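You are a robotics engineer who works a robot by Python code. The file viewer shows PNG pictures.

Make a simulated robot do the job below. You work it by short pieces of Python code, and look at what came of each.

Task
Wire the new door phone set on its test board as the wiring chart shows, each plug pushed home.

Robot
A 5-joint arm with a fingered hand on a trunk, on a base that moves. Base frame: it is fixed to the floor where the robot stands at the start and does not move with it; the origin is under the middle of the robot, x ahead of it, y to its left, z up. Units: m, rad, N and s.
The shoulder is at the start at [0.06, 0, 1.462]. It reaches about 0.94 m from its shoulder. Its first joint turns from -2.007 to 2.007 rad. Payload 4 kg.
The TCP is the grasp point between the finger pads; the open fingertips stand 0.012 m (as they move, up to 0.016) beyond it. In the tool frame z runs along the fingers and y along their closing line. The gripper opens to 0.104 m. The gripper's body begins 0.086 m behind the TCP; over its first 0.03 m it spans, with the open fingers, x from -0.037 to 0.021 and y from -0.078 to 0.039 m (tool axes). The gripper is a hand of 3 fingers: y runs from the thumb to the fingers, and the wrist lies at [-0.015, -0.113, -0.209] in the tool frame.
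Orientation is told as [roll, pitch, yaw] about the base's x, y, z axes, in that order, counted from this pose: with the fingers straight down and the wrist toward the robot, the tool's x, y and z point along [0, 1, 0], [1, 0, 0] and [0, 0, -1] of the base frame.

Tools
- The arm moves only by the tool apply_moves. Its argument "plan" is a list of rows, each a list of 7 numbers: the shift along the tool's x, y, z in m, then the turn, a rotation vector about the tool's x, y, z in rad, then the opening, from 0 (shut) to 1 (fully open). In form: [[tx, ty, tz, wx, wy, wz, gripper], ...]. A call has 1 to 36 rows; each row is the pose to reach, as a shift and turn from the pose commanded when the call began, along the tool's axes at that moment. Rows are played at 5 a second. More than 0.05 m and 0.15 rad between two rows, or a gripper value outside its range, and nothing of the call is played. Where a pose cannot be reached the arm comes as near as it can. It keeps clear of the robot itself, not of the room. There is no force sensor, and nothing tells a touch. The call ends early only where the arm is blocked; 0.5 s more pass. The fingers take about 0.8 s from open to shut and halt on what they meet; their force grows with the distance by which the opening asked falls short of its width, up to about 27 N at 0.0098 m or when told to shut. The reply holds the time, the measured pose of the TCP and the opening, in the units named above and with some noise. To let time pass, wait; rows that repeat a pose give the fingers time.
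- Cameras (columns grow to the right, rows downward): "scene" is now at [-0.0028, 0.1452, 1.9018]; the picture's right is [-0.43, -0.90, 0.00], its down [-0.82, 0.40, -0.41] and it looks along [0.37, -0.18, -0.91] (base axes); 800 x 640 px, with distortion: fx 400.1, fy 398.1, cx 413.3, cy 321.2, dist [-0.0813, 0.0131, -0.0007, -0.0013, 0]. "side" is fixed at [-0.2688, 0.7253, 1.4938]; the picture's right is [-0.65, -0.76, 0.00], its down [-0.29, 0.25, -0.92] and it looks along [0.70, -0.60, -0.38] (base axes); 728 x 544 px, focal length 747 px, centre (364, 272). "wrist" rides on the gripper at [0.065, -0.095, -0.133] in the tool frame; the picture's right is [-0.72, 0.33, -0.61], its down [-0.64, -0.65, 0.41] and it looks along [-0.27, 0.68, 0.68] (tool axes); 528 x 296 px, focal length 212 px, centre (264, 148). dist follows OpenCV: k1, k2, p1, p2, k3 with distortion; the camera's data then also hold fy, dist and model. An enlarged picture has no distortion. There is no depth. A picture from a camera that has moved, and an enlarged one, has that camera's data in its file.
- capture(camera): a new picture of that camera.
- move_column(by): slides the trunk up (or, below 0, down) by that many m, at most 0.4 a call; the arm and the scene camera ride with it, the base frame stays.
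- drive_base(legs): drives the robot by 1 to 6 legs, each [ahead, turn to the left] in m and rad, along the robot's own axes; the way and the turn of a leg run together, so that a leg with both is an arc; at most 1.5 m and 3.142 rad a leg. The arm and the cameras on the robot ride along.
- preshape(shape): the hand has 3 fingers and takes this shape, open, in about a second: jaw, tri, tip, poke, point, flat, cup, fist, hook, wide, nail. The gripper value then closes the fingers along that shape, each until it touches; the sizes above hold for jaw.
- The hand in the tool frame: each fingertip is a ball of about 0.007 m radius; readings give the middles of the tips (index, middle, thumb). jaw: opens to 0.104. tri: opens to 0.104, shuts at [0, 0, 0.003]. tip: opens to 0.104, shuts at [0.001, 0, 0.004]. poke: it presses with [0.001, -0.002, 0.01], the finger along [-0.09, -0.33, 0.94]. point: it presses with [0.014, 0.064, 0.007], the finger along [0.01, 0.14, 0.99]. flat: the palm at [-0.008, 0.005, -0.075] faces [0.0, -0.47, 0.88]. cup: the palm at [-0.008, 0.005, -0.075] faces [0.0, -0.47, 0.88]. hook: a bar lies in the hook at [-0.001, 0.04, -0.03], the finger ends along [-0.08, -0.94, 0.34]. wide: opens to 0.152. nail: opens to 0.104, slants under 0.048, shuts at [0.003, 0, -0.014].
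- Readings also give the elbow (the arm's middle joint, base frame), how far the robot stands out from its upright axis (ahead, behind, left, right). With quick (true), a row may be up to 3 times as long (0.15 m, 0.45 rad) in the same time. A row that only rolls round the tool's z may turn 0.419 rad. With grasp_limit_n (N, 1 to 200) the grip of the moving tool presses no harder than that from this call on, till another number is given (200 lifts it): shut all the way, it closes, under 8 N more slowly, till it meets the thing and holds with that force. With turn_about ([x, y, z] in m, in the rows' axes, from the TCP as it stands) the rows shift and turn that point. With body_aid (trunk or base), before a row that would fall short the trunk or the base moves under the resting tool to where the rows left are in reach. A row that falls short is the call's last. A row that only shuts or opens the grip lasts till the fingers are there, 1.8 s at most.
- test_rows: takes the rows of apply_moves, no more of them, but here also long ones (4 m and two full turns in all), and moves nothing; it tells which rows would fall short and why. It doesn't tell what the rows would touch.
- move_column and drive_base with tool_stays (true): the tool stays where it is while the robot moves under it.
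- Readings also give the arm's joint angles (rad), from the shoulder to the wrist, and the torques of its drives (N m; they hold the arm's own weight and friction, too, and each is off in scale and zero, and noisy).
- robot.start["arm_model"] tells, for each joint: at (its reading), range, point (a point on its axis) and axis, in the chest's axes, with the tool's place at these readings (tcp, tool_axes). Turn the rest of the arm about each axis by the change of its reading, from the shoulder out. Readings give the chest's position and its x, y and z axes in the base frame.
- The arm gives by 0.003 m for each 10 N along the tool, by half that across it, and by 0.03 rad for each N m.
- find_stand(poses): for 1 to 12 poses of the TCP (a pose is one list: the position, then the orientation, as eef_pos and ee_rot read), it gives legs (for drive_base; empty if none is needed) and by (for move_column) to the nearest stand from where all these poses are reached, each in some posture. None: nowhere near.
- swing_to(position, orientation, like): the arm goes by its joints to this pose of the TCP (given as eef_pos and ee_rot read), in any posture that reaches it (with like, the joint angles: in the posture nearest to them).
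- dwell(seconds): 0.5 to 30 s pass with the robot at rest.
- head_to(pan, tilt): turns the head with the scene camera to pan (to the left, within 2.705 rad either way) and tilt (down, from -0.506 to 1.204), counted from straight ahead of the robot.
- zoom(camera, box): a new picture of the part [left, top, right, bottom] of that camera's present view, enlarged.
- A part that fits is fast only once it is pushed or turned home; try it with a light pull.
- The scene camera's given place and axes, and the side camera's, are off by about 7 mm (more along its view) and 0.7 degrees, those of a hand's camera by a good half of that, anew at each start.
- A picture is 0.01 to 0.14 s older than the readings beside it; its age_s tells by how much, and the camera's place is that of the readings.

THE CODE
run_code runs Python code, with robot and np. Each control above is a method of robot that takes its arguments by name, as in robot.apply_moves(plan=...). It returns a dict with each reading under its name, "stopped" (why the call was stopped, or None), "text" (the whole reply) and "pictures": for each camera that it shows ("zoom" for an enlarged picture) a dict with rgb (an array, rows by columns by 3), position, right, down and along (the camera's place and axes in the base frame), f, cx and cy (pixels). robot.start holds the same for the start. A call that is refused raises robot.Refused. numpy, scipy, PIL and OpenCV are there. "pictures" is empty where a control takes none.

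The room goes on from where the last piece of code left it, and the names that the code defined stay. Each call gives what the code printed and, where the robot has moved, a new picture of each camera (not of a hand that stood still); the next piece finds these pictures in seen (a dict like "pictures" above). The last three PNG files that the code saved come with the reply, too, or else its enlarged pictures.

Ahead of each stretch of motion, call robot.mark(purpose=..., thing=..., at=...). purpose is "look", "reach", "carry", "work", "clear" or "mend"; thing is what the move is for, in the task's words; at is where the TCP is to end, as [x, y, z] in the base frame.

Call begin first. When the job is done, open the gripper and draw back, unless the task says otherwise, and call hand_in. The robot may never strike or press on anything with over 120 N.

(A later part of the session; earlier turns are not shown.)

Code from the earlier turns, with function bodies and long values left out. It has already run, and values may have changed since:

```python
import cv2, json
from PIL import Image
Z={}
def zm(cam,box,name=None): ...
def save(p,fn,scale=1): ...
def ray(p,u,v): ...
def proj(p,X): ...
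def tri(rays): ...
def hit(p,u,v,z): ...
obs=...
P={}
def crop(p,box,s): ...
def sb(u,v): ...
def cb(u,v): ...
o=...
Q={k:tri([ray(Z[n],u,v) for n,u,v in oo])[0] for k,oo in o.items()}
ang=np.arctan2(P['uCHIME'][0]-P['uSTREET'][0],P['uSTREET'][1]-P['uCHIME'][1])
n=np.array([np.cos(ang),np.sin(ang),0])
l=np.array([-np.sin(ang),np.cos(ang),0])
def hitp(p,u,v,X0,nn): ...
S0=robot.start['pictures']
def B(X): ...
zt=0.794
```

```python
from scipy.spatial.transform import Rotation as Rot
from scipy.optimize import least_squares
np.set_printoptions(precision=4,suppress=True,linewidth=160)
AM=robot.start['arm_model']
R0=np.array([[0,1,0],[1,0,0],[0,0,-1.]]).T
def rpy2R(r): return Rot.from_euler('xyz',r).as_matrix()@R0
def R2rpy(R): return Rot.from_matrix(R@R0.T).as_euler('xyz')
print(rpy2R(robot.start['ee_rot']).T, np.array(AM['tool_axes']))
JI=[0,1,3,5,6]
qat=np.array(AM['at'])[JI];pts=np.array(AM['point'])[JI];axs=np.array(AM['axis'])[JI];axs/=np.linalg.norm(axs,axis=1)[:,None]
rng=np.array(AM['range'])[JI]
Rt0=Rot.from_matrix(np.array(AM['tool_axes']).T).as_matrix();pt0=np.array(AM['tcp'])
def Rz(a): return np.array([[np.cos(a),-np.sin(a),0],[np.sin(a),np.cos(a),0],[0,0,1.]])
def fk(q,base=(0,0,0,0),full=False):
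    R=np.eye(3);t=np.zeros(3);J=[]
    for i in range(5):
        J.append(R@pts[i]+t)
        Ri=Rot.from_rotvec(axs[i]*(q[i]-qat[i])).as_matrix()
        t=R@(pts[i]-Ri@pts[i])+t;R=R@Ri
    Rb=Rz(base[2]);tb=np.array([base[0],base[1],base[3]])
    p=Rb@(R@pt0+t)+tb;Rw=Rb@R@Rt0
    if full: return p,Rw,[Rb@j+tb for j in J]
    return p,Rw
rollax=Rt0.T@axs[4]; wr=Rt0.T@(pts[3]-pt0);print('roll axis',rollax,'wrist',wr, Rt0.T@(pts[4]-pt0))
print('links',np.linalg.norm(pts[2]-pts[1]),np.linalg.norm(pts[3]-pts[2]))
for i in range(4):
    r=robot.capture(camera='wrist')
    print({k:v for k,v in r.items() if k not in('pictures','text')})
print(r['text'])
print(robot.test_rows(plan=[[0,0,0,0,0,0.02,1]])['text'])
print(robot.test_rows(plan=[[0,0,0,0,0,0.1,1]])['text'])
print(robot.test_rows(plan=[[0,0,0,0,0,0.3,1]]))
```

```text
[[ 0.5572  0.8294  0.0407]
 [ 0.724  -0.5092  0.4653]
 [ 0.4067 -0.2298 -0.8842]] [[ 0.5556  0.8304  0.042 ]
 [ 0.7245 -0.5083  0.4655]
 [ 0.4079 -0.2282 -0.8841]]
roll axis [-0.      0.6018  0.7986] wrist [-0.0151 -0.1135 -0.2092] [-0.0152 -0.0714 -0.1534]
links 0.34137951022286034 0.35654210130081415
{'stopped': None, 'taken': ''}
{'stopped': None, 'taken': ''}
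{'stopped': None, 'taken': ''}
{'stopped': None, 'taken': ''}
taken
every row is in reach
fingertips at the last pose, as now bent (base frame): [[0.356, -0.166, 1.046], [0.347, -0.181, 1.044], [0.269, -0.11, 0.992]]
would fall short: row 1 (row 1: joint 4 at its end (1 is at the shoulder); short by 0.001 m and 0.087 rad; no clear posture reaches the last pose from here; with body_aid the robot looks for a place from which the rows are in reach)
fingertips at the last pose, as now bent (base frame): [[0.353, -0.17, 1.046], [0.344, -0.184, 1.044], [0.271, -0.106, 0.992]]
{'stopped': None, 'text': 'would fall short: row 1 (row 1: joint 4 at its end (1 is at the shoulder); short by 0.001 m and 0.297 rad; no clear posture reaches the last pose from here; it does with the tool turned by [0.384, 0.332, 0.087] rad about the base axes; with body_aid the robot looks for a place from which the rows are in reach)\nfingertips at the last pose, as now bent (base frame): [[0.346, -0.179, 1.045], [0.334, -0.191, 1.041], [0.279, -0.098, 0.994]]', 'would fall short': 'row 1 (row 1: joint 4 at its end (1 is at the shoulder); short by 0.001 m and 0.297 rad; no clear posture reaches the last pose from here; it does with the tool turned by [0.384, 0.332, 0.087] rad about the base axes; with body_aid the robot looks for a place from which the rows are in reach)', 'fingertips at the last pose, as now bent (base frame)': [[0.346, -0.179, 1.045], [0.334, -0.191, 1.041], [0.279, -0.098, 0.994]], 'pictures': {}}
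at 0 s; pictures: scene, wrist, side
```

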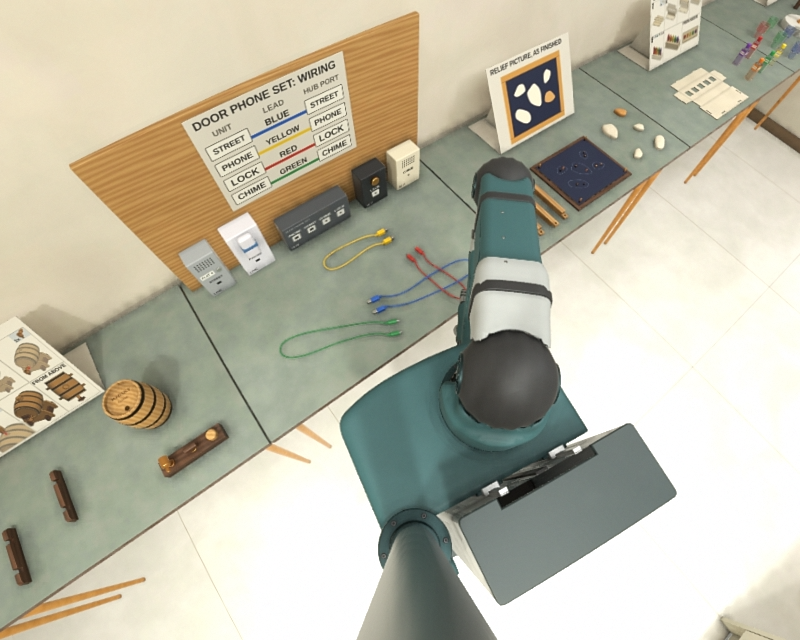

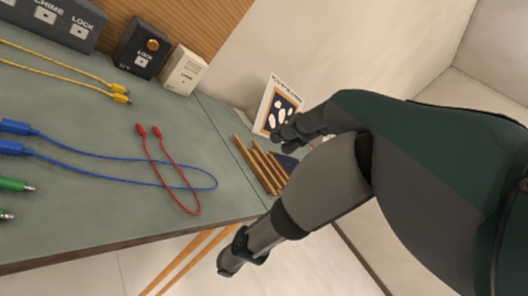

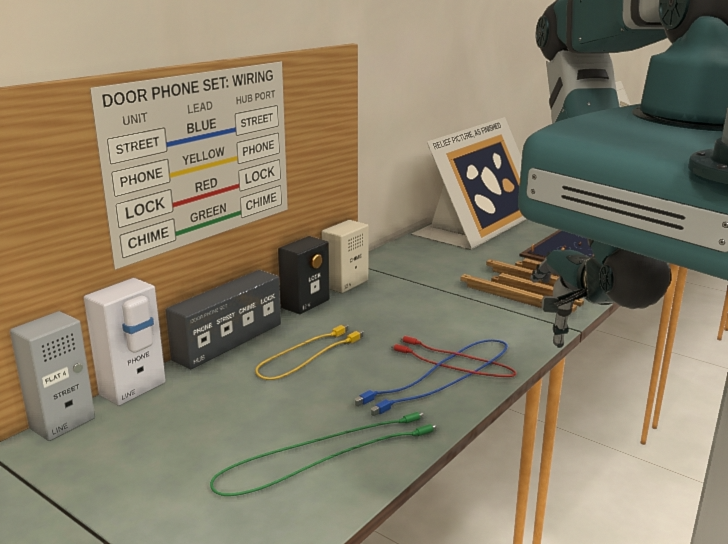

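```python
def unit(v): v=np.asarray(v,float); return v/np.linalg.norm(v)
Zv=np.array([0,0,1.])
def W(nn,ll,z=0): return nn*n+ll*l+np.array([0,0,z])
ST={}
def upd(r):
    if 'eef_pos' not in r: return r
    ST['p']=np.array(r['eef_pos']);ST['R']=rpy2R(r['ee_rot']);ST['q']=np.array(r['joint angles'])[JI]
    ca=np.array(r['chest axes']);cp=r['chest position']
    ST['base']=np.array([cp[0],cp[1],np.arctan2(ca[0][1],ca[0][0]),cp[2]]);ST['r']=r;ST['w']=r['width']
    LOG.append({k:v for k,v in r.items() if k not in('pictures','text')})
    return r
LOG=[]
upd(robot.start)
def ik(res,q0,base):
    f=lambda q:res(*fk(q,base))
    s=least_squares(f,np.clip(q0,rng[:,0]+1e-3,rng[:,1]-1e-3),bounds=(rng[:,0],rng[:,1]),xtol=1e-10,ftol=1e-10)
    return s.x,np.linalg.norm(s.fun)
def ik_dir(X,pt,vt,vw,q0,base):
    # tool point pt at X, tool vector vt along world vw
    return ik(lambda p,R:np.r_[p+R@pt-X,0.1*(R@vt-vw)],q0,base)
def pickR(a,theta,side,rho=0):
    # a plug direction; side=+1: tool +x toward the nose (fingers right); rho: thumb side up
    a=unit(a);left=np.cross(Zv,a)
    y=-side*left*np.cos(rho)-Zv*np.sin(rho)
    dn=np.cross(a,y)*side   # plug 'down'
    if dn[2]>0: dn=-dn
    z=a*np.sin(theta)+dn*np.cos(theta)
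    return np.c_[np.cross(y,z),y,z]
a=unit(np.r_[(P['R2tip']-P['R2rear'])[:2],0]);Xc=P['R2tip']-0.022*a
b=np.array([0,0,0,1.072])
y=-np.cross(Zv,a)
for q7 in(-1,1):
  q,e=ik_dir(Xc+[0,0,0.08],np.array([0,0,0.004]),np.array([0,1.,0]),y,np.array([0.3,1.2,1.5,-0.5,q7]),b)
  p,R,J=fk(q,b,True);print(q,e,'theta',np.degrees(np.arctan2(R[:,2]@a,-R[2,2])),R.T,J[2],J[3])
  if e<1e-4: q1=q
def rows_from(poses,grips,ref=None):
    p0,Rr=ref if ref is not None else (ST['p'],ST['R'])
    if np.isscalar(grips): grips=[grips]*len(poses)
    return [list(map(float,np.r_[Rr.T@(p-p0),Rot.from_matrix(Rr.T@R).as_rotvec(),g])) for (p,R),g in zip(poses,grips)]
def ease(N):
    t=np.arange(1,N+1)/N; return 0.5*t+0.5*(3*t**2-2*t**3)
def jpath(qa,qb,base,vmax=0.04,wmax=0.13):
    for N in range(1,80):
        ps=[fk(qa,base)]+[fk(qa+(qb-qa)*s,base) for s in ease(N)]
        if all(np.linalg.norm(ps[i+1][0]-ps[i][0])<=vmax and Rot.from_matrix(ps[i][1].T@ps[i+1][1]).magnitude()<=wmax for i in range(N)): return ps[1:]
ps=jpath(ST['q'],q1,ST['base']);print(len(ps));print(np.array([p for p,R in ps]))
print(robot.test_rows(plan=rows_from(ps,0.35))['text'])
```

```text
[ 0.387   0.7315  1.9946 -0.6719  1.164 ] 2.5555015855024444e-11 theta 54.40055359880405 [[ 0.5447  0.2053  0.8131]
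 [ 0.3526 -0.9358 -0.    ]
 [ 0.7609  0.2867 -0.5821]] [ 0.2957 -0.0961  1.2996] [ 0.4598 -0.163   0.9902]
[ 0.387   0.7315  1.9946 -0.6719  1.164 ] 4.2810007762985597e-11 theta 54.40055366285602 [[ 0.5447  0.2053  0.8131]
 [ 0.3526 -0.9358  0.    ]
 [ 0.7609  0.2867 -0.5821]] [ 0.2957 -0.0961  1.2996] [ 0.4598 -0.163   0.9902]
15
[[ 0.3257 -0.1462  1.0212]
 [ 0.345  -0.1526  1.0222]
 [ 0.3686 -0.16    1.0252]
 [ 0.3956 -0.168   1.0311]
 [ 0.4254 -0.1763  1.0404]
 [ 0.4571 -0.1843  1.0537]
 [ 0.4895 -0.1915  1.0712]
 [ 0.5216 -0.1977  1.0925]
 [ 0.5523 -0.2025  1.1173]
 [ 0.5806 -0.2059  1.1445]
 [ 0.6058 -0.2078  1.173 ]
 [ 0.6272 -0.2085  1.2014]
 [ 0.6447 -0.2083  1.2282]
 [ 0.6583 -0.2074  1.2518]
 [ 0.6679 -0.2063  1.2708]]
every row is in reach
fingertips at the last pose, as now bent (base frame): [[0.693, -0.259, 1.274], [0.685, -0.263, 1.26], [0.648, -0.151, 1.27]]
at 0 s; pictures: scene, wrist, side
```

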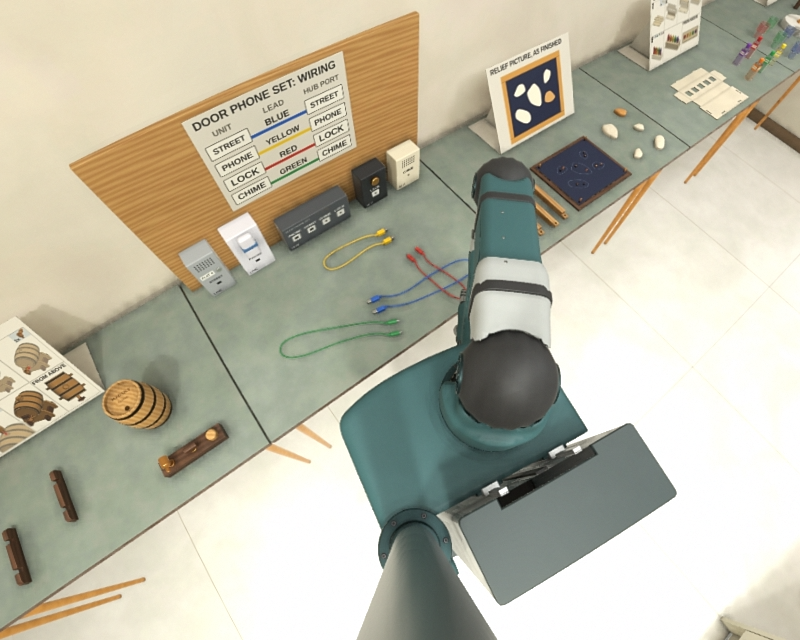

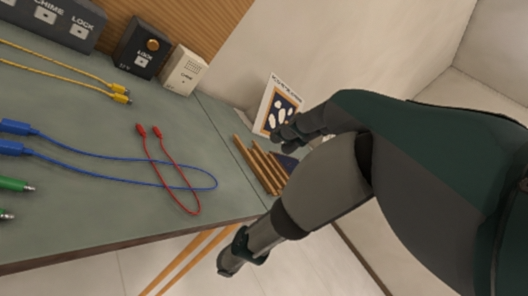

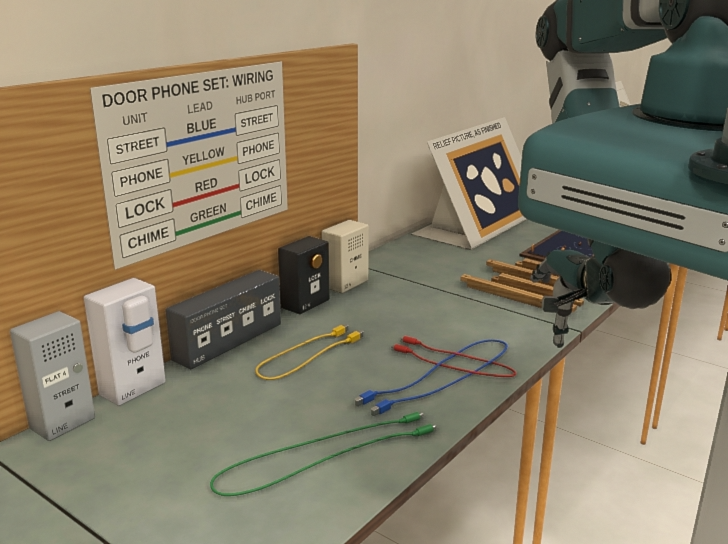

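```python
SOCK=['uSTREET','uPHONE','hPHONE','hSTREET','hCHIME','hLOCK','uLOCK','uCHIME']
CAL={c:np.zeros(6) for c in('side','scene','wrist')}
SZ={'side':(728,544),'scene':(800,640),'wrist':(528,296)}
def camR(p):
    R=np.c_[p['right'],p['down'],p['along']];U,_,Vt=np.linalg.svd(R);return U@Vt
def cal(p,cam,d=None):
    c=CAL[cam] if d is None else CAL[cam]+d
    R=camR(p);R2=R@Rot.from_rotvec(c[3:]).as_matrix()
    o=dict(p);o['position']=np.asarray(p['position'])+R@c[:3];o['right'],o['down'],o['along']=R2.T;o['raw']=p;o['cam']=cam
    return o
FULL={}
def full(cam):
    FULL[cam]=robot.capture(camera=cam)['pictures'][cam];return cal(FULL[cam],cam)
def snap(cam,X,mag=6,fresh=False):
    pf=full(cam) if fresh or cam not in FULL else cal(FULL[cam],cam)
    if (np.asarray(X)-pf['position'])@pf['along']<0.02: return None
    u,v=proj(pf,X);w,h=SZ[cam]
    if not(0<u<w and 0<v<h): return None
    bw,bh=w/mag,h/mag
    u0=np.clip(u-bw/2,0,w-bw);v0=np.clip(v-bh/2,0,h-bh)
    p=robot.zoom(camera=cam,box=[int(u0),int(v0),int(u0+bw+.5),int(v0+bh+.5)])['pictures']['zoom']
    return cal(p,cam)
def ortho(p,X0,ex,ey,xr,yr,res=0.0002):
    xs=np.arange(xr[0],xr[1]+res/2,res);ys=np.arange(yr[0],yr[1]+res/2,res)
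    G=X0+xs[None,:,None]*ex+ys[:,None,None]*ey
    uv=proj(p,G.reshape(-1,3)).reshape(len(ys),len(xs),2).astype(np.float32)
    return cv2.remap(np.asarray(p['rgb']).astype(np.uint8),uv[...,0],uv[...,1],cv2.INTER_CUBIC,borderMode=cv2.BORDER_CONSTANT)
gray=lambda im:cv2.cvtColor(im,cv2.COLOR_RGB2GRAY).astype(np.float32)
LM={k:P[k].copy() for k in SOCK}
TPL={};ims=[]
for c in CAL: full(c)
for k in SOCK:
    p=snap('side',LM[k]);X0=LM[k].copy()
    # shift to where the side camera sees it
    nm,u,v=obs[k][0];X0=hitp(Z[nm],u,v,LM[k],n)
    for it in range(2):
        g=gray(ortho(p,X0,-l,-Zv,(-.01,.01),(-.01,.01)))
        lo=np.median(g[47:54,47:54]);hi=np.median(np.r_[g[:8].ravel(),g[-8:].ravel()])
        wgt=np.clip((lo+0.55*(hi-lo)-g)/(0.3*(hi-lo)),0,1);yy,xx=np.mgrid[:101,:101]
        X0=X0-l*((wgt*xx).sum()/wgt.sum()-50)*0.0002-Zv*((wgt*yy).sum()/wgt.sum()-50)*0.0002
    im=ortho(p,X0,-l,-Zv,(-.02,.02),(-.028,.016));TPL[k]=im;ims.append(im)
    print(k,wgt.sum()*0.04)
save(np.vstack([np.hstack(ims[:4]),np.hstack(ims[4:])]),'a.png')
def find_sock(p,k,sr=0.02,small=False):
    T=gray(TPL[k]);xr=(-.02,.02);yr=(-.028,.016)
    if small: T=T[70:211,30:171];xr=(-.014,.014);yr=(-.014,.014)
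    X0=LM[k].copy();sc=0
    for it,s in enumerate((sr,0.002)):
        g=gray(ortho(p,X0,-l,-Zv,(xr[0]-s,xr[1]+s),(yr[0]-s,yr[1]+s)))
        M=cv2.matchTemplate(g,T,cv2.TM_CCOEFF_NORMED);_,sc,_,(i,j)=cv2.minMaxLoc(M)
        di=dj=0
        if 0<i<M.shape[1]-1 and 0<j<M.shape[0]-1:
            di=0.5*(M[j,i-1]-M[j,i+1])/(M[j,i-1]-2*M[j,i]+M[j,i+1]);dj=0.5*(M[j-1,i]-M[j+1,i])/(M[j-1,i]-2*M[j,i]+M[j+1,i])
        X0=X0-l*((i+di)*0.0002-s)-Zv*((j+dj)*0.0002-s)
    return proj(p,X0),sc,X0
OBS=[];SHOT=[0]
def addobs(p,k,uv,shot,sig=0.5):
    OBS.append(dict(cam=p['cam'],pos=np.array(p['raw']['position']),R=camR(p['raw']),xy=np.array([(uv[0]-p['cx'])/p['f'],(uv[1]-p['cy'])/p.get('fy',p['f'])]),k=k,shot=(p['cam'],shot),sig=sig/p['f']))
def survey(cams=('scene','wrist'),ks=SOCK,sr=0.012,thr=0.8,verbose=True):
    SHOT[0]+=1
    for c in cams:
        full(c);out=[]
        for k in ks:
            p=snap(c,LM[k],4 if c=='wrist' else 6)
            if p is None: continue
            uv,sc,X=find_sock(p,k,sr)
            if sc>thr: addobs(p,k,uv,SHOT[0] if c!='side' else 0,0.6)
            out.append(f"{k}:{sc:.2f}({(X-LM[k])@l*1e3:.1f},{(X-LM[k])[2]*1e3:.1f})")
        if verbose: print(c,' '.join(out))
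survey(('side','scene','wrist'),sr=0.025)
```

```text
uSTREET 116.7524
uPHONE 119.10621
hPHONE 118.306755
hSTREET 118.27721
hCHIME 33.24489
hLOCK 33.04775
uLOCK 33.1514
uCHIME 33.68296
side uSTREET:1.00(-2.3,-2.7) uPHONE:1.00(-2.8,-3.0) hPHONE:1.00(-3.6,-3.2) hSTREET:1.00(-4.1,-3.5) hCHIME:1.00(-4.2,-3.4) hLOCK:1.00(-4.4,-3.4) uLOCK:1.00(-5.1,-3.6) uCHIME:1.00(-5.9,-3.7)
scene uSTREET:0.97(1.4,4.6) uPHONE:0.89(1.9,4.4) hPHONE:0.97(2.0,5.1) hSTREET:0.97(2.1,5.1) hCHIME:0.97(2.0,5.8) hLOCK:0.97(2.5,5.8) uLOCK:0.97(3.6,6.0) uCHIME:0.96(4.6,6.6)
wrist hCHIME:0.92(2.1,5.0) hLOCK:0.97(1.6,5.6) uLOCK:0.97(0.2,7.2) uCHIME:0.94(-1.3,8.9)
at 0 s; pictures: a.png
```

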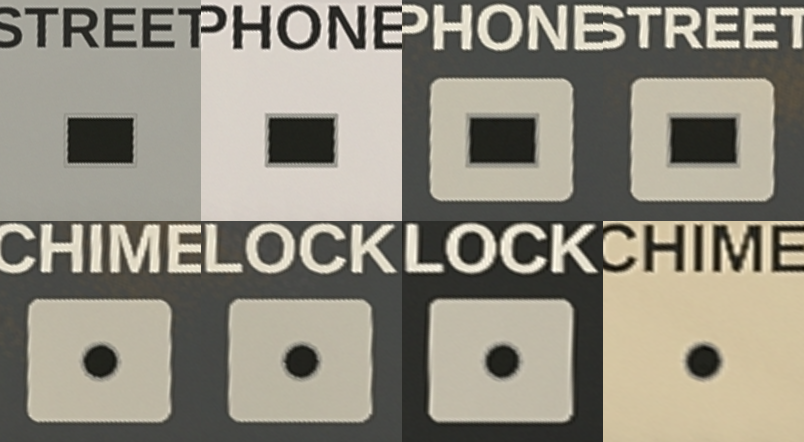

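```python
def show(r):
    print({k:r[k] for k in('t','eef_pos','ee_rot','width','fingertips','joint angles','joint torques','robot x, y, heading','stands out','chest position','stopped') if k in r})
robot.mark(purpose='reach',thing='red lead plug',at=[float(v) for v in Xc])
r=upd(robot.preshape(shape='tip'));show(r)
ps=jpath(ST['q'],q1,ST['base'])
g=list(np.linspace(1,0.32,len(ps)))
r=upd(robot.apply_moves(plan=rows_from(ps,g)));show(r);print(r['text'])
print(ps[-1][0],R2rpy(ps[-1][1]),q1,fk(ST['q'],ST['base'])[0])
survey()
```

```text
{'t': 0.9, 'eef_pos': [0.3103, -0.1391, 1.0211], 'ee_rot': [0.046, -0.484, -0.613], 'width': 0.1031, 'fingertips': [[0.0004, 0.0573, 0.0025], [-0.009, -0.0029, -0.0426], [0.0002, -0.0591, 0.0026]], 'joint angles': [0.571, 1.621, 0.0, 2.398, 0.0, -2.011, 0.047], 'joint torques': [-0.01, -11.91, 0.64, 4.04, -0.11, -0.87, -0.08], 'robot x, y, heading': [-0.0007, -0.0011, -0.003], 'stands out': [0.428, 0.286, 0.326, 0.326], 'chest position': [0.0006, -0.0002, 1.462], 'stopped': None}
{'t': 4.4, 'eef_pos': [0.6705, -0.2059, 1.2715], 'ee_rot': [0.946, -0.001, -1.208], 'width': 0.0307, 'fingertips': [[0.0004, 0.0222, 0.0045], [-0.0088, -0.004, -0.0479], [0.0, -0.025, 0.003]], 'joint angles': [0.386, 0.73, 0.0, 1.991, 0.0, -0.665, 1.159], 'joint torques': [0.31, -16.32, 0.63, -3.66, -0.03, -0.9, -0.16], 'robot x, y, heading': [-0.0007, -0.0011, -0.003], 'stands out': [0.692, 0.286, 0.326, 0.326], 'chest position': [0.0009, -0.0002, 1.462], 'stopped': None}
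t: 4.4
eef_pos: [0.6705, -0.2059, 1.2715]
ee_rot: [0.946, -0.001, -1.208]
width: 0.0307
shape: tip
fingertips: [[0.0004, 0.0222, 0.0045], [-0.0088, -0.004, -0.0479], [0.0, -0.025, 0.003]]
joint angles: [0.386, 0.73, 0.0, 1.991, 0.0, -0.665, 1.159]
joint torques: [0.31, -16.32, 0.63, -3.66, -0.03, -0.9, -0.16]
elbow: [0.2951, -0.0971, 1.6907]
joints allow a turn about the tool's z of: [0.0, 0.0]
trunk travel left (down, up): [-0.975, 0.015]
robot x, y, heading: [-0.0007, -0.0011, -0.003]
stands out: [0.692, 0.286, 0.326, 0.326]
chest position: [0.0009, -0.0002, 1.462]
chest axes: [[1.0, 0.0, -0.0002], [0.0, 1.0, 0.0], [0.0002, 0.0, 1.0]]
head pan, tilt: [-0.45, 1.143]
[ 0.6679 -0.2063  1.2708] [ 0.9495 -0.     -1.2104] [ 0.387   0.7315  1.9946 -0.6719  1.164 ] [ 0.6693 -0.2061  1.2715]
scene uSTREET:0.97(1.5,4.4) uPHONE:0.89(2.0,4.2) hPHONE:0.97(2.1,4.9) hSTREET:0.97(2.2,4.9) hCHIME:0.97(2.1,5.6) hLOCK:0.97(2.6,5.6) uLOCK:0.97(3.6,5.8) uCHIME:0.96(4.6,6.3)
wrist uLOCK:0.33(-7.1,-4.5) uCHIME:0.14(-4.6,-14.0)
at 4 s; pictures: scene, wrist, side, 074_zoom.png, 076_zoom.png, 077_zoom.png
```

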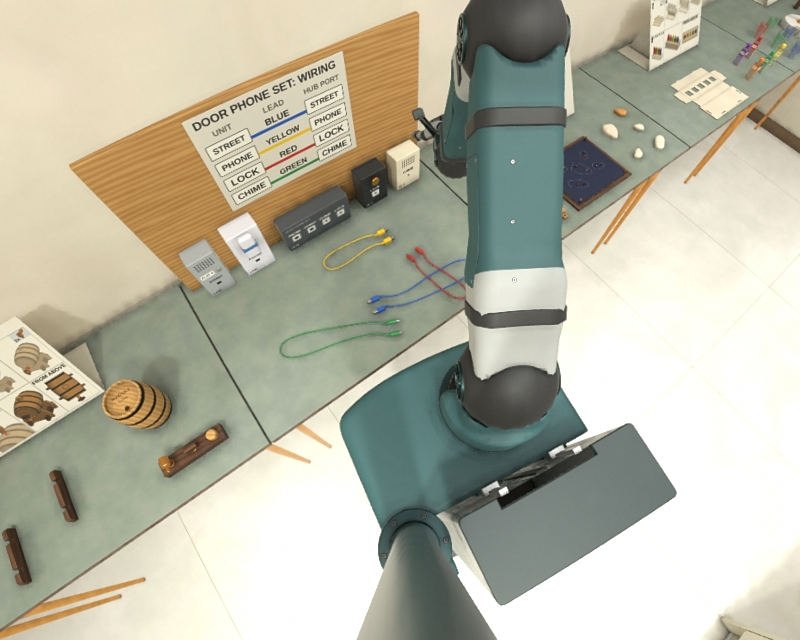

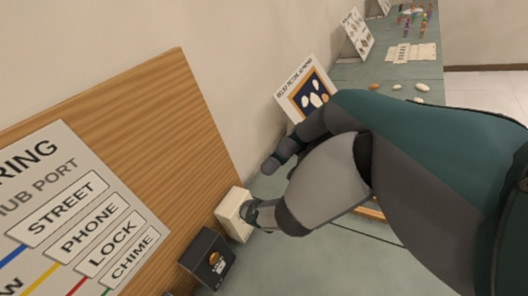

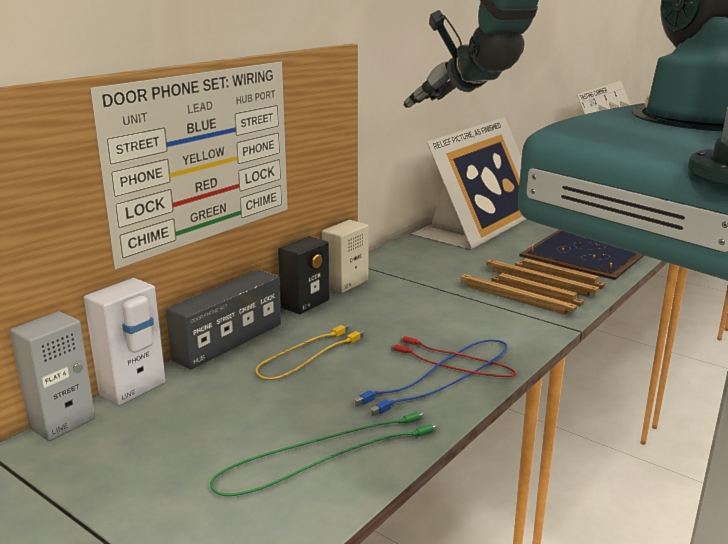

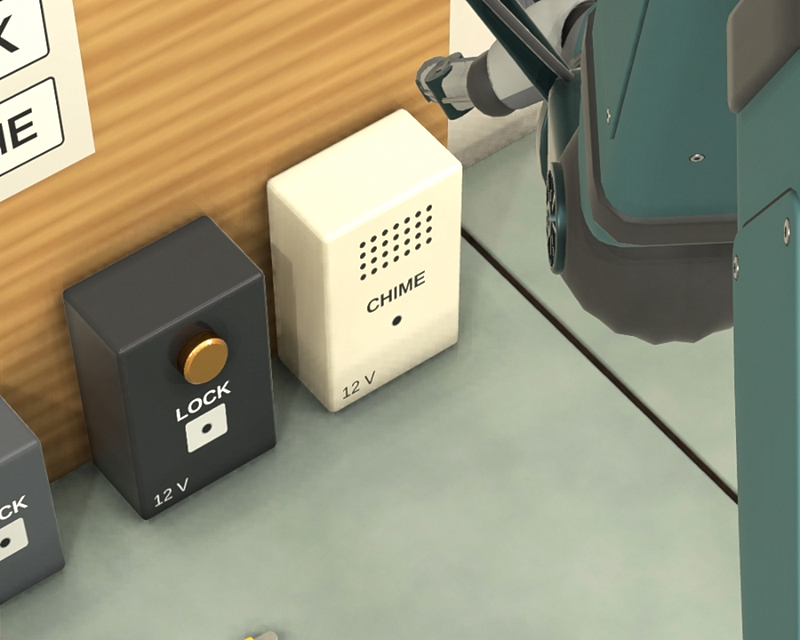

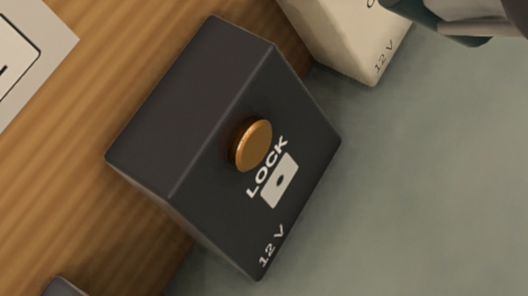

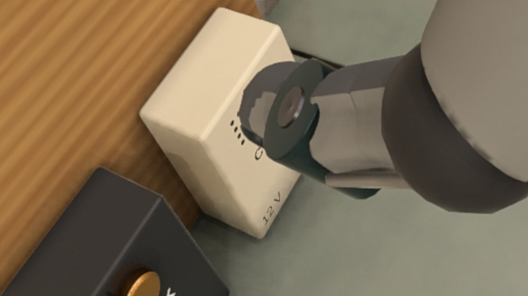

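```python
def tiny(): save(np.zeros((8,8,3)),'t.png')
p=snap('wrist',LM['uLOCK'],4);uv,sc,X=find_sock(p,'uLOCK',0.04);print(sc,X-LM['uLOCK'])
if sc>.8: addobs(p,'uLOCK',uv,SHOT[0],0.6)
def tips(r=None):
    r=r or ST['r'];return [np.array(r['eef_pos'])+rpy2R(r['ee_rot'])@np.array(t) for t in r['fingertips']]
def draw(p,pts,rad=None,col=(255,0,255),im=None):
    im=np.asarray(p['rgb']).astype(np.uint8).copy() if im is None else im
    for X in pts:
        u,v=proj(p,X);rr=3 if rad is None else rad*p['f']/((X-p['position'])@p['along'])
        cv2.circle(im,(int(round(u*16)),int(round(v*16))),int(rr*16),col,1,cv2.LINE_AA,4)
    return im
full('side');p=snap('side',ST['p']-0.07*ST['R'][:,2],6);Z['side_hand1']=p;save(draw(p,tips(),0.007),'a.png')
p=snap('wrist',ST['p'],3);Z['wrist_hand1']=p;save(draw(p,tips(),0.007),'b.png',2)
```

```text
0.8671649694442749 [ 0.0009 -0.0048 -0.0199]
at 4 s; pictures: a.png, b.png
```

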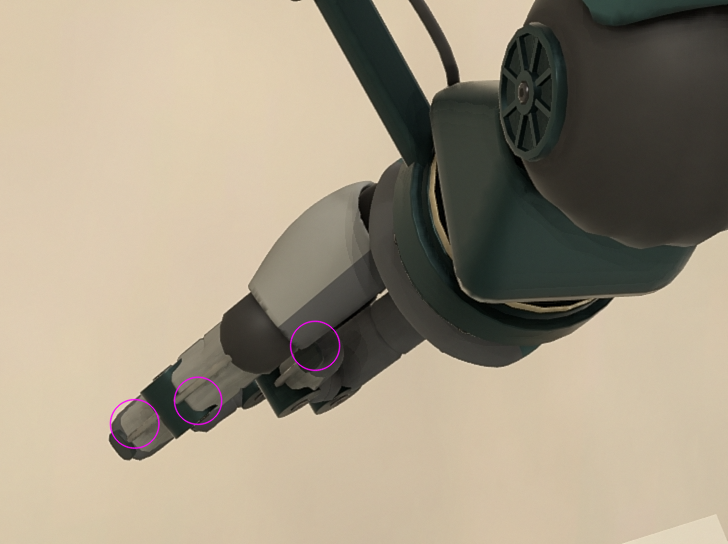

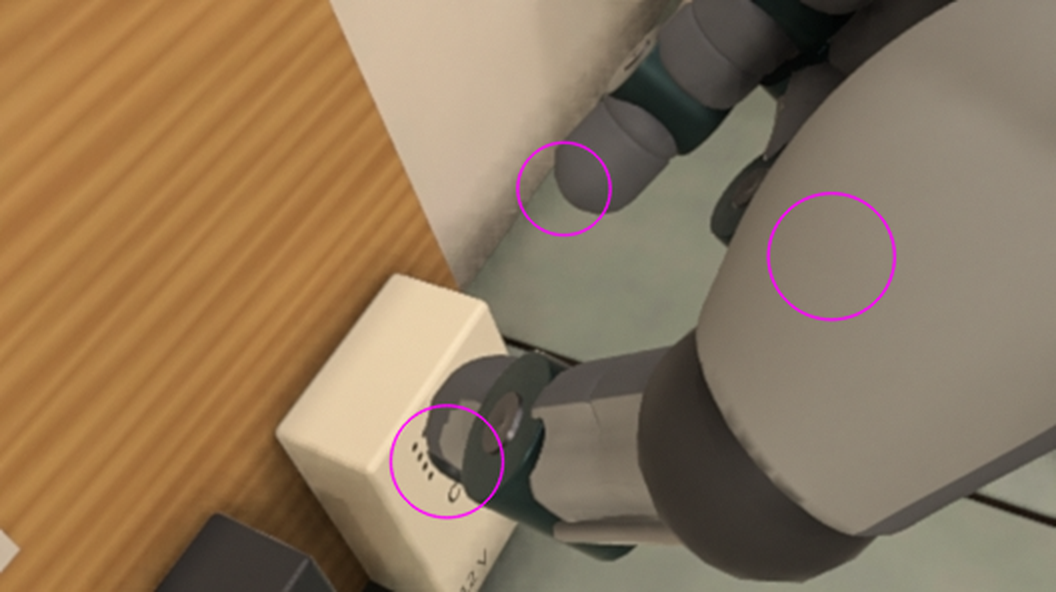

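```python
TOBS=[]  # known points (fingertips) seen in a camera
def addtip(p,X,uv,sig):
    TOBS.append(dict(cam=p['cam'],pos=np.array(p['raw']['position']),R=camR(p['raw']),xy=np.array([(uv[0]-p['cx'])/p['f'],(uv[1]-p['cy'])/p.get('fy',p['f'])]),X=np.array(X),sig=sig/p['f']))
t=tips();addtip(Z['wrist_hand1'],t[0],(603/2,165/2),2.5);addtip(Z['wrist_hand1'],t[2],(484/2,413/2),3);addtip(Z['side_hand1'],t[2],(132,436),5)
r=upd(robot.move_column(by=-0.39));show(r)
survey(sr=0.02)
full('side');p=snap('side',ST['p']+[0,0,-0.03],6);Z['side_hand2']=p;save(draw(p,tips(),0.007),'a.png')
```

```text
{'t': 9.7, 'eef_pos': [0.6689, -0.2052, 0.8833], 'ee_rot': [0.95, 0.002, -1.209], 'width': 0.0314, 'fingertips': [[-0.0006, 0.0233, 0.0047], [-0.0092, -0.004, -0.0471], [0.0001, -0.0258, 0.0028]], 'joint angles': [0.384, 0.728, 0.0, 1.993, 0.0, -0.667, 1.166], 'joint torques': [0.66, -15.42, 0.87, -4.34, -0.02, -0.97, -0.11], 'robot x, y, heading': [-0.0007, -0.0011, -0.003], 'stands out': [0.692, 0.286, 0.326, 0.326], 'chest position': [0.0002, -0.0001, 1.073], 'stopped': None}
scene uSTREET:0.99(0.4,4.9) uPHONE:0.99(0.5,4.9) hPHONE:0.98(0.2,5.0) hSTREET:0.98(0.1,4.9) hCHIME:0.98(0.1,5.2) hLOCK:0.98(0.2,5.3) uLOCK:0.98(0.9,5.3) uCHIME:0.98(1.6,5.4)
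wrist hLOCK:0.58(3.7,-0.6) uLOCK:0.91(-1.0,0.7) uCHIME:0.92(-6.9,1.9)
at 10 s; pictures: scene, wrist, side, a.png
```

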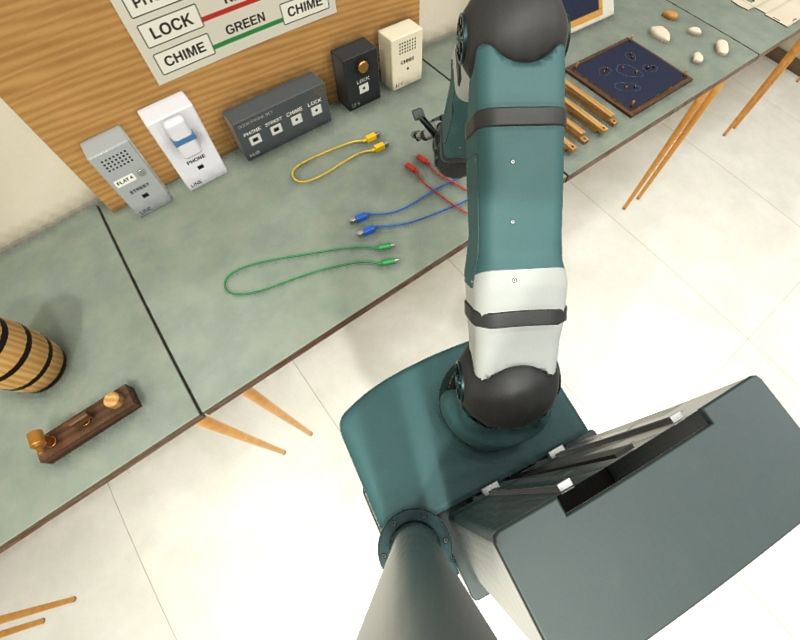

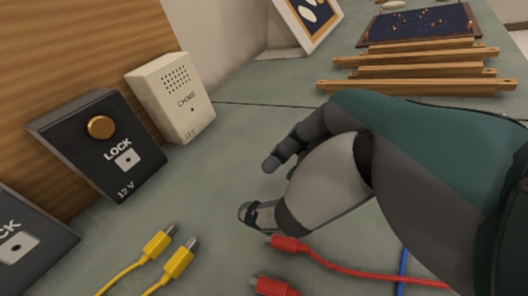

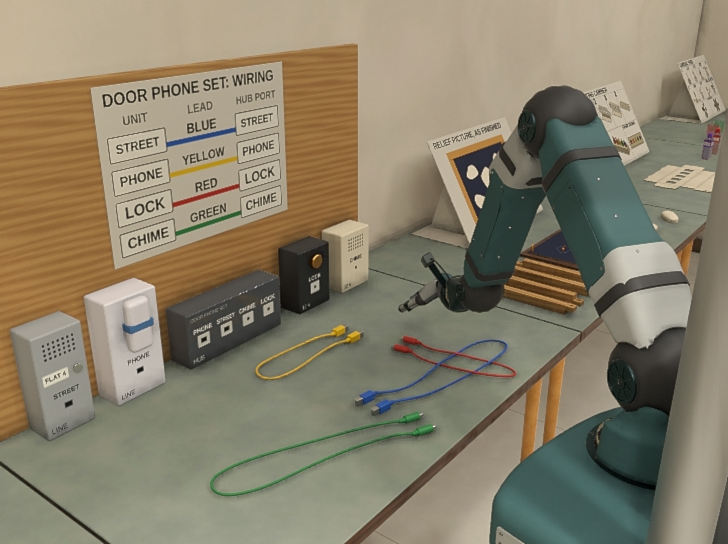

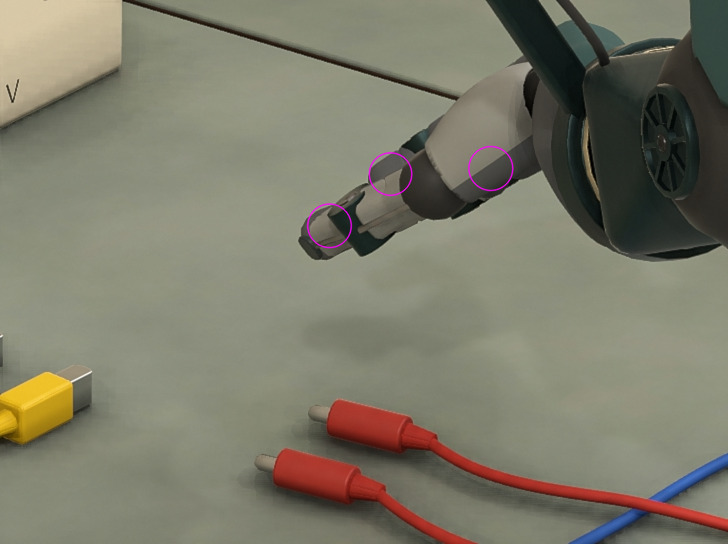

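```python
addtip(Z['side_hand2'],tips()[2],(322,236),5)
p=snap('wrist',LM['hLOCK'],4);uv,sc,X=find_sock(p,'hLOCK',0.02,small=True);print(sc,X-LM['hLOCK'])
if sc>.8: addobs(p,'hLOCK',uv,SHOT[0],0.8)
p=cal(robot.zoom(camera='scene',box=[320,440,520,600])['pictures']['zoom'],'scene');Z['base']=p;save(p,'a.png')
p=cal(robot.zoom(camera='wrist',box=[225,210,357,296])['pictures']['zoom'],'wrist');Z['wr2']=p;save(p,'b.png',2)
p=snap('scene',Xc+[0,0.02,0.03]);Z['sr2']=p;save(draw(p,tips(),0.007),'c.png')
```

```text
0.6440151333808899 [-0.0007  0.0035 -0.0013]
at 10 s; pictures: a.png, b.png, c.png
```

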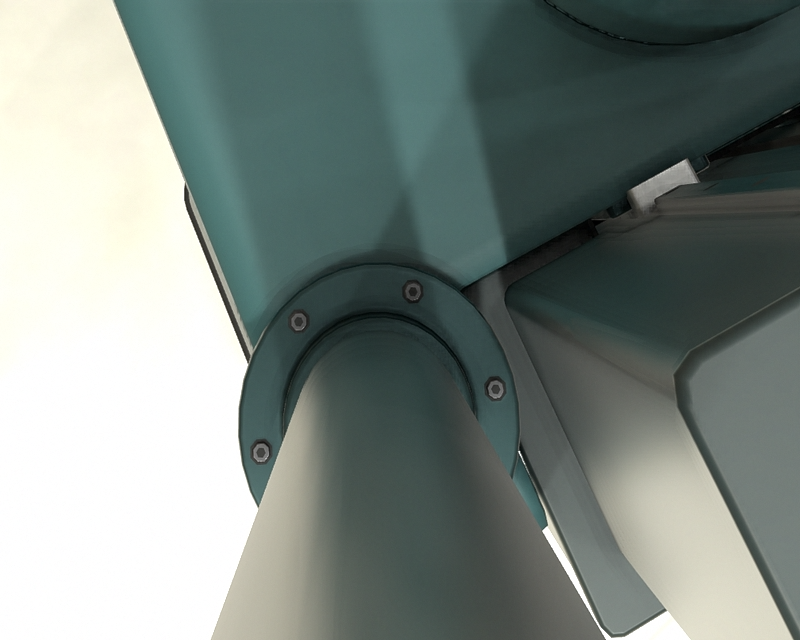

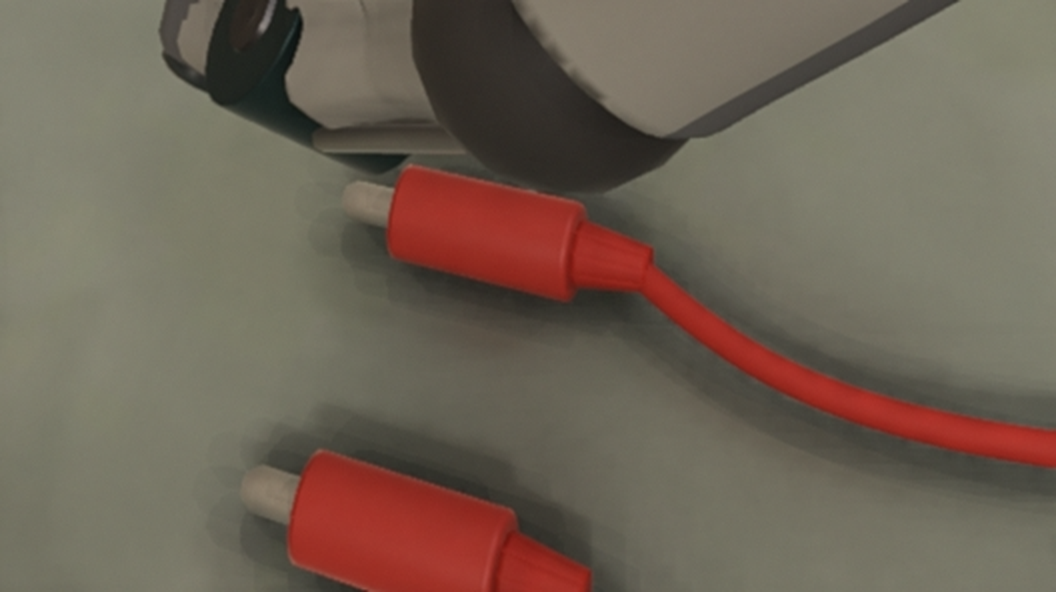

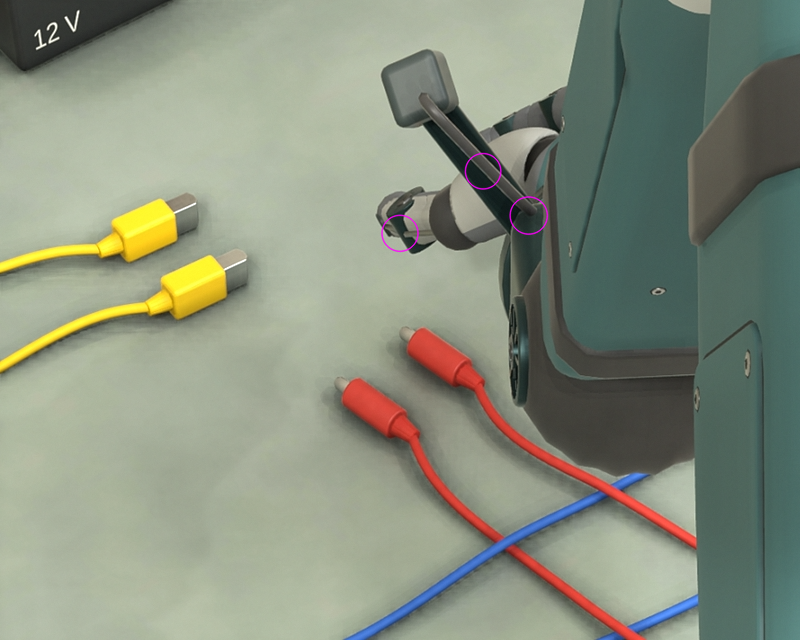

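```python
addtip(Z['sr2'],tips()[2],(395,213),4)
s=SHOT[0]
for k,(w_,sd,sc_) in {'R2ball':((364,202),(317,413),(408,335)),'R1ball':((266,490),(264,462),(342,384)),'R2end':((647,270),(433,443),(478,386)),'R1end':(None,(381,494),(414,436))}.items():
    if w_: addobs(Z['wr2'],k,(w_[0]/2-.25,w_[1]/2-.25),s,1.5)
    addobs(Z['side_hand2'],k,sd,0,1.5);addobs(Z['sr2'],k,sc_,s,1.5)
    LM[k]=tri([ray(Z['side_hand2'],*sd),ray(Z['sr2'],*sc_)])[0]
from scipy.sparse import lil_matrix
PRI={'side':np.r_[[.006,.006,.012],[.01]*3],'scene':np.r_[[.006,.006,.012],[.01]*3],'wrist':np.r_[[.004,.004,.007],[.006]*3]}
SHN={'side':np.r_[[1e-5]*3,[1e-5]*3],'scene':np.r_[[.0005]*3,[.001]*3],'wrist':np.r_[[.0008]*3,[.002]*3]}
SHD={}
def BA(verbose=True):
    global n,l,ang
    cams=list(CAL);ks=sorted({o['k'] for o in OBS});shots=sorted({o['shot'] for o in OBS})
    ci={c:6*i for i,c in enumerate(cams)};ki={k:18+3*i for i,k in enumerate(ks)};si={s:18+3*len(ks)+6*i for i,s in enumerate(shots)}
    x0=np.r_[np.concatenate([CAL[c] for c in cams]),np.concatenate([LM[k] for k in ks]),np.concatenate([SHD.get(s,np.zeros(6)) for s in shots])]
    pos=np.array([o['pos'] for o in OBS+TOBS]);Rs=np.array([o['R'] for o in OBS+TOBS]);xy=np.array([o['xy'] for o in OBS+TOBS]);sg=np.array([o['sig'] for o in OBS+TOBS])
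    ic=np.array([ci[o['cam']] for o in OBS+TOBS]);ik_=np.array([ki[o['k']] for o in OBS]);is_=np.array([si[o['shot']] for o in OBS]);TX=np.array([o['X'] for o in TOBS])
    a6=np.arange(6);sk=np.array([ki[k] for k in SOCK])
    def f(x):
        c=x[ic[:,None]+a6].copy();c[:len(OBS)]+=x[is_[:,None]+a6]
        X=np.vstack([x[ik_[:,None]+a6[:3]],TX])
        d=np.einsum('nji,nj->ni',Rs,X-pos)-c[:,:3]
        d=Rot.from_rotvec(-c[:,3:]).apply(d)
        e=(d[:,:2]/d[:,2:]-xy)/sg[:,None]
        Sx=x[sk[:,None]+a6[:3]];dv=Sx[-1]-Sx[0];nn=unit([-dv[1],dv[0],0])
        return np.r_[e.ravel(),np.concatenate([x[ci[c]:ci[c]+6]/PRI[c] for c in cams]),np.concatenate([x[si[s]:si[s]+6]/SHN[s[0]] for s in shots]),(Sx[:,2]-Sx[:,2].mean())/0.0001,(Sx@nn-(Sx@nn).mean())/0.0001]
    s=least_squares(f,x0,x_scale=0.001,loss='soft_l1',f_scale=2.5)
    x=s.x
    for c in cams: CAL[c]=x[ci[c]:ci[c]+6].copy()
    for k in ks: LM[k]=x[ki[k]:ki[k]+3].copy()
    for q in shots: SHD[q]=x[si[q]:si[q]+6].copy()
    dv=LM['uCHIME']-LM['uSTREET'];ang=np.arctan2(dv[0],-dv[1]);n=np.array([np.cos(ang),np.sin(ang),0]);l=np.array([-np.sin(ang),np.cos(ang),0])
    if verbose:
        cov=np.linalg.inv(s.jac.T@s.jac);sd=np.sqrt(np.diag(cov))
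        e=f(x)[:2*len(sg)].reshape(-1,2);print('rms',np.sqrt((e**2).mean()),'ang',np.degrees(ang))
        for c in cams: print(c,CAL[c],sd[ci[c]:ci[c]+6])
        for k in ks: print(k,np.array([LM[k]@n,LM[k]@l,LM[k][2]]),sd[ki[k]:ki[k]+3])
        for o,ee in zip(OBS+TOBS,e):
            if np.abs(ee).max()>3: print('outlier',o['cam'],o.get('k'),o.get('shot'),ee)
BA()
pb=cal(Z['base']['raw'],'scene')
for uv in [(185,190),(250,362),(547,525),(520,455),(610,637)]:
    print(uv,[hit(pb,*uv,z)[:2].round(3) for z in(0.1,0.2,0.3,0.9)])
tiny()
```

```text
rms 0.36058843594407536 ang 11.135155061457937
side [ 0.0009 -0.0016 -0.0032  0.001   0.0001 -0.0023] [0.0036 0.003  0.0034 0.0021 0.0026 0.0026]
scene [-0.0056  0.0079 -0.0047 -0.002   0.0065  0.0012] [0.0028 0.0023 0.0026 0.0019 0.0023 0.0029]
wrist [-0.004   0.0031 -0.002  -0.0049 -0.003   0.0049] [0.0007 0.0009 0.0025 0.0021 0.0027 0.0027]
R1ball [ 0.6177 -0.2777  0.8095] [0.0018 0.0013 0.0017]
R1end [ 0.5772 -0.2853  0.8083] [0.0022 0.0018 0.0021]
R2ball [ 0.6241 -0.3166  0.8091] [0.0018 0.0014 0.0018]
R2end [ 0.5828 -0.3232  0.809 ] [0.0018 0.0014 0.0018]
hCHIME [ 0.8593 -0.1308  0.8527] [0.0021 0.0014 0.0017]
hLOCK [ 0.8593 -0.1867  0.8527] [0.0021 0.0014 0.0017]
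hPHONE [ 0.8593 -0.0189  0.8527] [0.0023 0.0014 0.0017]
hSTREET [ 0.8593 -0.0748  0.8527] [0.0022 0.0014 0.0017]
uCHIME [ 0.8593 -0.4675  0.8527] [0.0021 0.0015 0.0017]
uLOCK [ 0.8593 -0.3277  0.8527] [0.002  0.0014 0.0017]
uPHONE [0.8593 0.1221 0.8527] [0.0025 0.0015 0.0017]
uSTREET [0.8593 0.257  0.8527] [0.0028 0.0017 0.0017]
(185, 190) [array([0.086, 0.283]), array([0.079, 0.274]), array([0.072, 0.265]), array([0.032, 0.21 ])]
(250, 362) [array([-0.061,  0.286]), array([-0.058,  0.277]), array([-0.054,  0.268]), array([-0.032,  0.212])]
(547, 525) [array([-0.273,  0.117]), array([-0.255,  0.12 ]), array([-0.236,  0.122]), array([-0.124,  0.138])]
(520, 455) [array([-0.221,  0.114]), array([-0.206,  0.116]), array([-0.191,  0.119]), array([-0.101,  0.137])]
(610, 637) [array([-0.361,  0.108]), array([-0.336,  0.112]), array([-0.311,  0.115]), array([-0.162,  0.134])]
at 10 s; pictures: t.png
```

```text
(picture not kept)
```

```python
def fitq(p,R,q0,base):
    return ik(lambda pp,RR:np.r_[pp-p,0.2*Rot.from_matrix(R.T@RR).as_rotvec()],q0,base)
E={}
def resync():
    E['base']=ST['base'].copy();E['q'],e=fitq(ST['p'],ST['R'],ST['q'],E['base']);return e
resync();E['g']=0.32
def pose(): return fk(E['q'],E['base'])
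def play(qs,g=None,gain=0.3,test=False,verbose=True,**kw):
    if g is None: g=E['g']
    gs=[g]*len(qs) if np.isscalar(g) else list(g)
    poses=[fk(q,E['base']) for q in qs]
    rows=rows_from(poses,gs,pose())
    if test: return robot.test_rows(plan=rows)['text']
    r=upd(robot.apply_moves(plan=rows,**kw));E['g']=gs[-1]
    qm,e=fitq(ST['p'],ST['R'],qs[-1],E['base'])
    dp=ST['p']-poses[-1][0];dr=Rot.from_matrix(ST['R']@poses[-1][1].T).as_rotvec()
    if r['stopped']: print('STOPPED',r['stopped'],r['text']);E['q']=qm
    else: E['q']=qs[-1]+gain*(qm-qs[-1])
    if verbose: print('t',r['t'],'pos(n,l,z)',np.array([ST['p']@n,ST['p']@l,ST['p'][2]]),'err mm',(np.array([dp@n,dp@l,dp[2]])*1e3).round(1),'rot',dr.round(3),'w',r['width'],'tq',np.array(r['joint torques'])[JI],'chest',r['chest position'])
    FULL.clear()
    return r
def jq(qa,qb,vmax=0.04,wmax=0.13):
    base=E['base']
    for N in range(1,80):
        qs=[qa]+[qa+(qb-qa)*s for s in ease(N)];ps=[fk(q,base) for q in qs]
        if all(np.linalg.norm(ps[i+1][0]-ps[i][0])<=vmax and Rot.from_matrix(ps[i][1].T@ps[i+1][1]).magnitude()<=wmax for i in range(N)): return qs[1:]
def line(X1,pt,vt,vw,step=0.015,q0=None,eased=True):
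    # straight path of tool point pt to X1, with tool vector vt turning to vw
    q=E['q'] if q0 is None else q0
    p,R=fk(q,E['base']);X0=p+R@pt;v0=R@vt
    N=max(1,int(np.ceil(1.25*np.linalg.norm(X1-X0)/step)),int(np.ceil(np.linalg.norm(vw-v0)/0.08)));out=[]
    for s in (ease(N) if eased else np.arange(1,N+1)/N):
        q,e=ik_dir(X0+(X1-X0)*s,pt,vt,unit(v0+(vw-v0)*s),q,E['base'])
        assert e<3e-4,('unreachable',s,e)
        out.append(q)
    return out
GP=np.array([0,-0.001,0.004]);EY=np.array([0,1.,0])
a=unit(np.r_[(LM['R2ball']-LM['R2end'])[:2],0]);Xc=LM['R2ball']-0.0193*a;print(Xc,np.degrees(np.arctan2(a[1],a[0])))
qs=line(Xc+[0,0,0.012],GP,EY,-np.cross(Zv,a),0.02)
p,R=fk(qs[-1],E['base']);print('theta',np.degrees(np.arctan2(R[:,2]@a,-R[2,2])))
r=play(qs,np.linspace(0.29,0.235,len(qs)))
survey()
def views(X,extra=(),mags=(6,6,5),cams=('side','scene','wrist')):
    V={}
    for c,m,fn in zip(cams,mags,('a.png','b.png','c.png')):
        p=snap(c,X,m,fresh=True)
        if p is None: continue
        V[c]=p;im=draw(p,[tips()[0],tips()[2]],0.007);im=draw(p,list(extra),None,(0,255,255),im);save(im,fn,2 if c=='wrist' else 1)
    return V
V=views(Xc,[LM['R2ball'],Xc,LM['R2end']],(6,6,3))
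```

```text
[ 0.6553 -0.1968  0.8091] 20.20223322887367
theta 56.00084926862336
t 11.0 pos(n,l,z) [ 0.6018 -0.3197  0.8221] err mm [-0.1  1.4 -1.3] rot [-0.002  0.002  0.003] w 0.0234 tq [  0.5  -17.32  -3.06  -0.84  -0.13] chest [0.0003, -0.0002, 1.0731]
scene uSTREET:0.98(-0.2,-0.5) uPHONE:0.98(-0.3,-0.4) hPHONE:0.97(-0.2,-0.4) hSTREET:0.98(-0.3,-0.5) hCHIME:0.98(-0.3,-0.4) hLOCK:0.97(-0.3,-0.3) uLOCK:0.98(-0.4,-0.5) uCHIME:0.97(-0.2,-0.4)
wrist uLOCK:0.98(0.1,-0.9) uCHIME:0.98(0.0,-1.0)
at 11 s; pictures: scene, wrist, side, a.png, b.png, c.png
```

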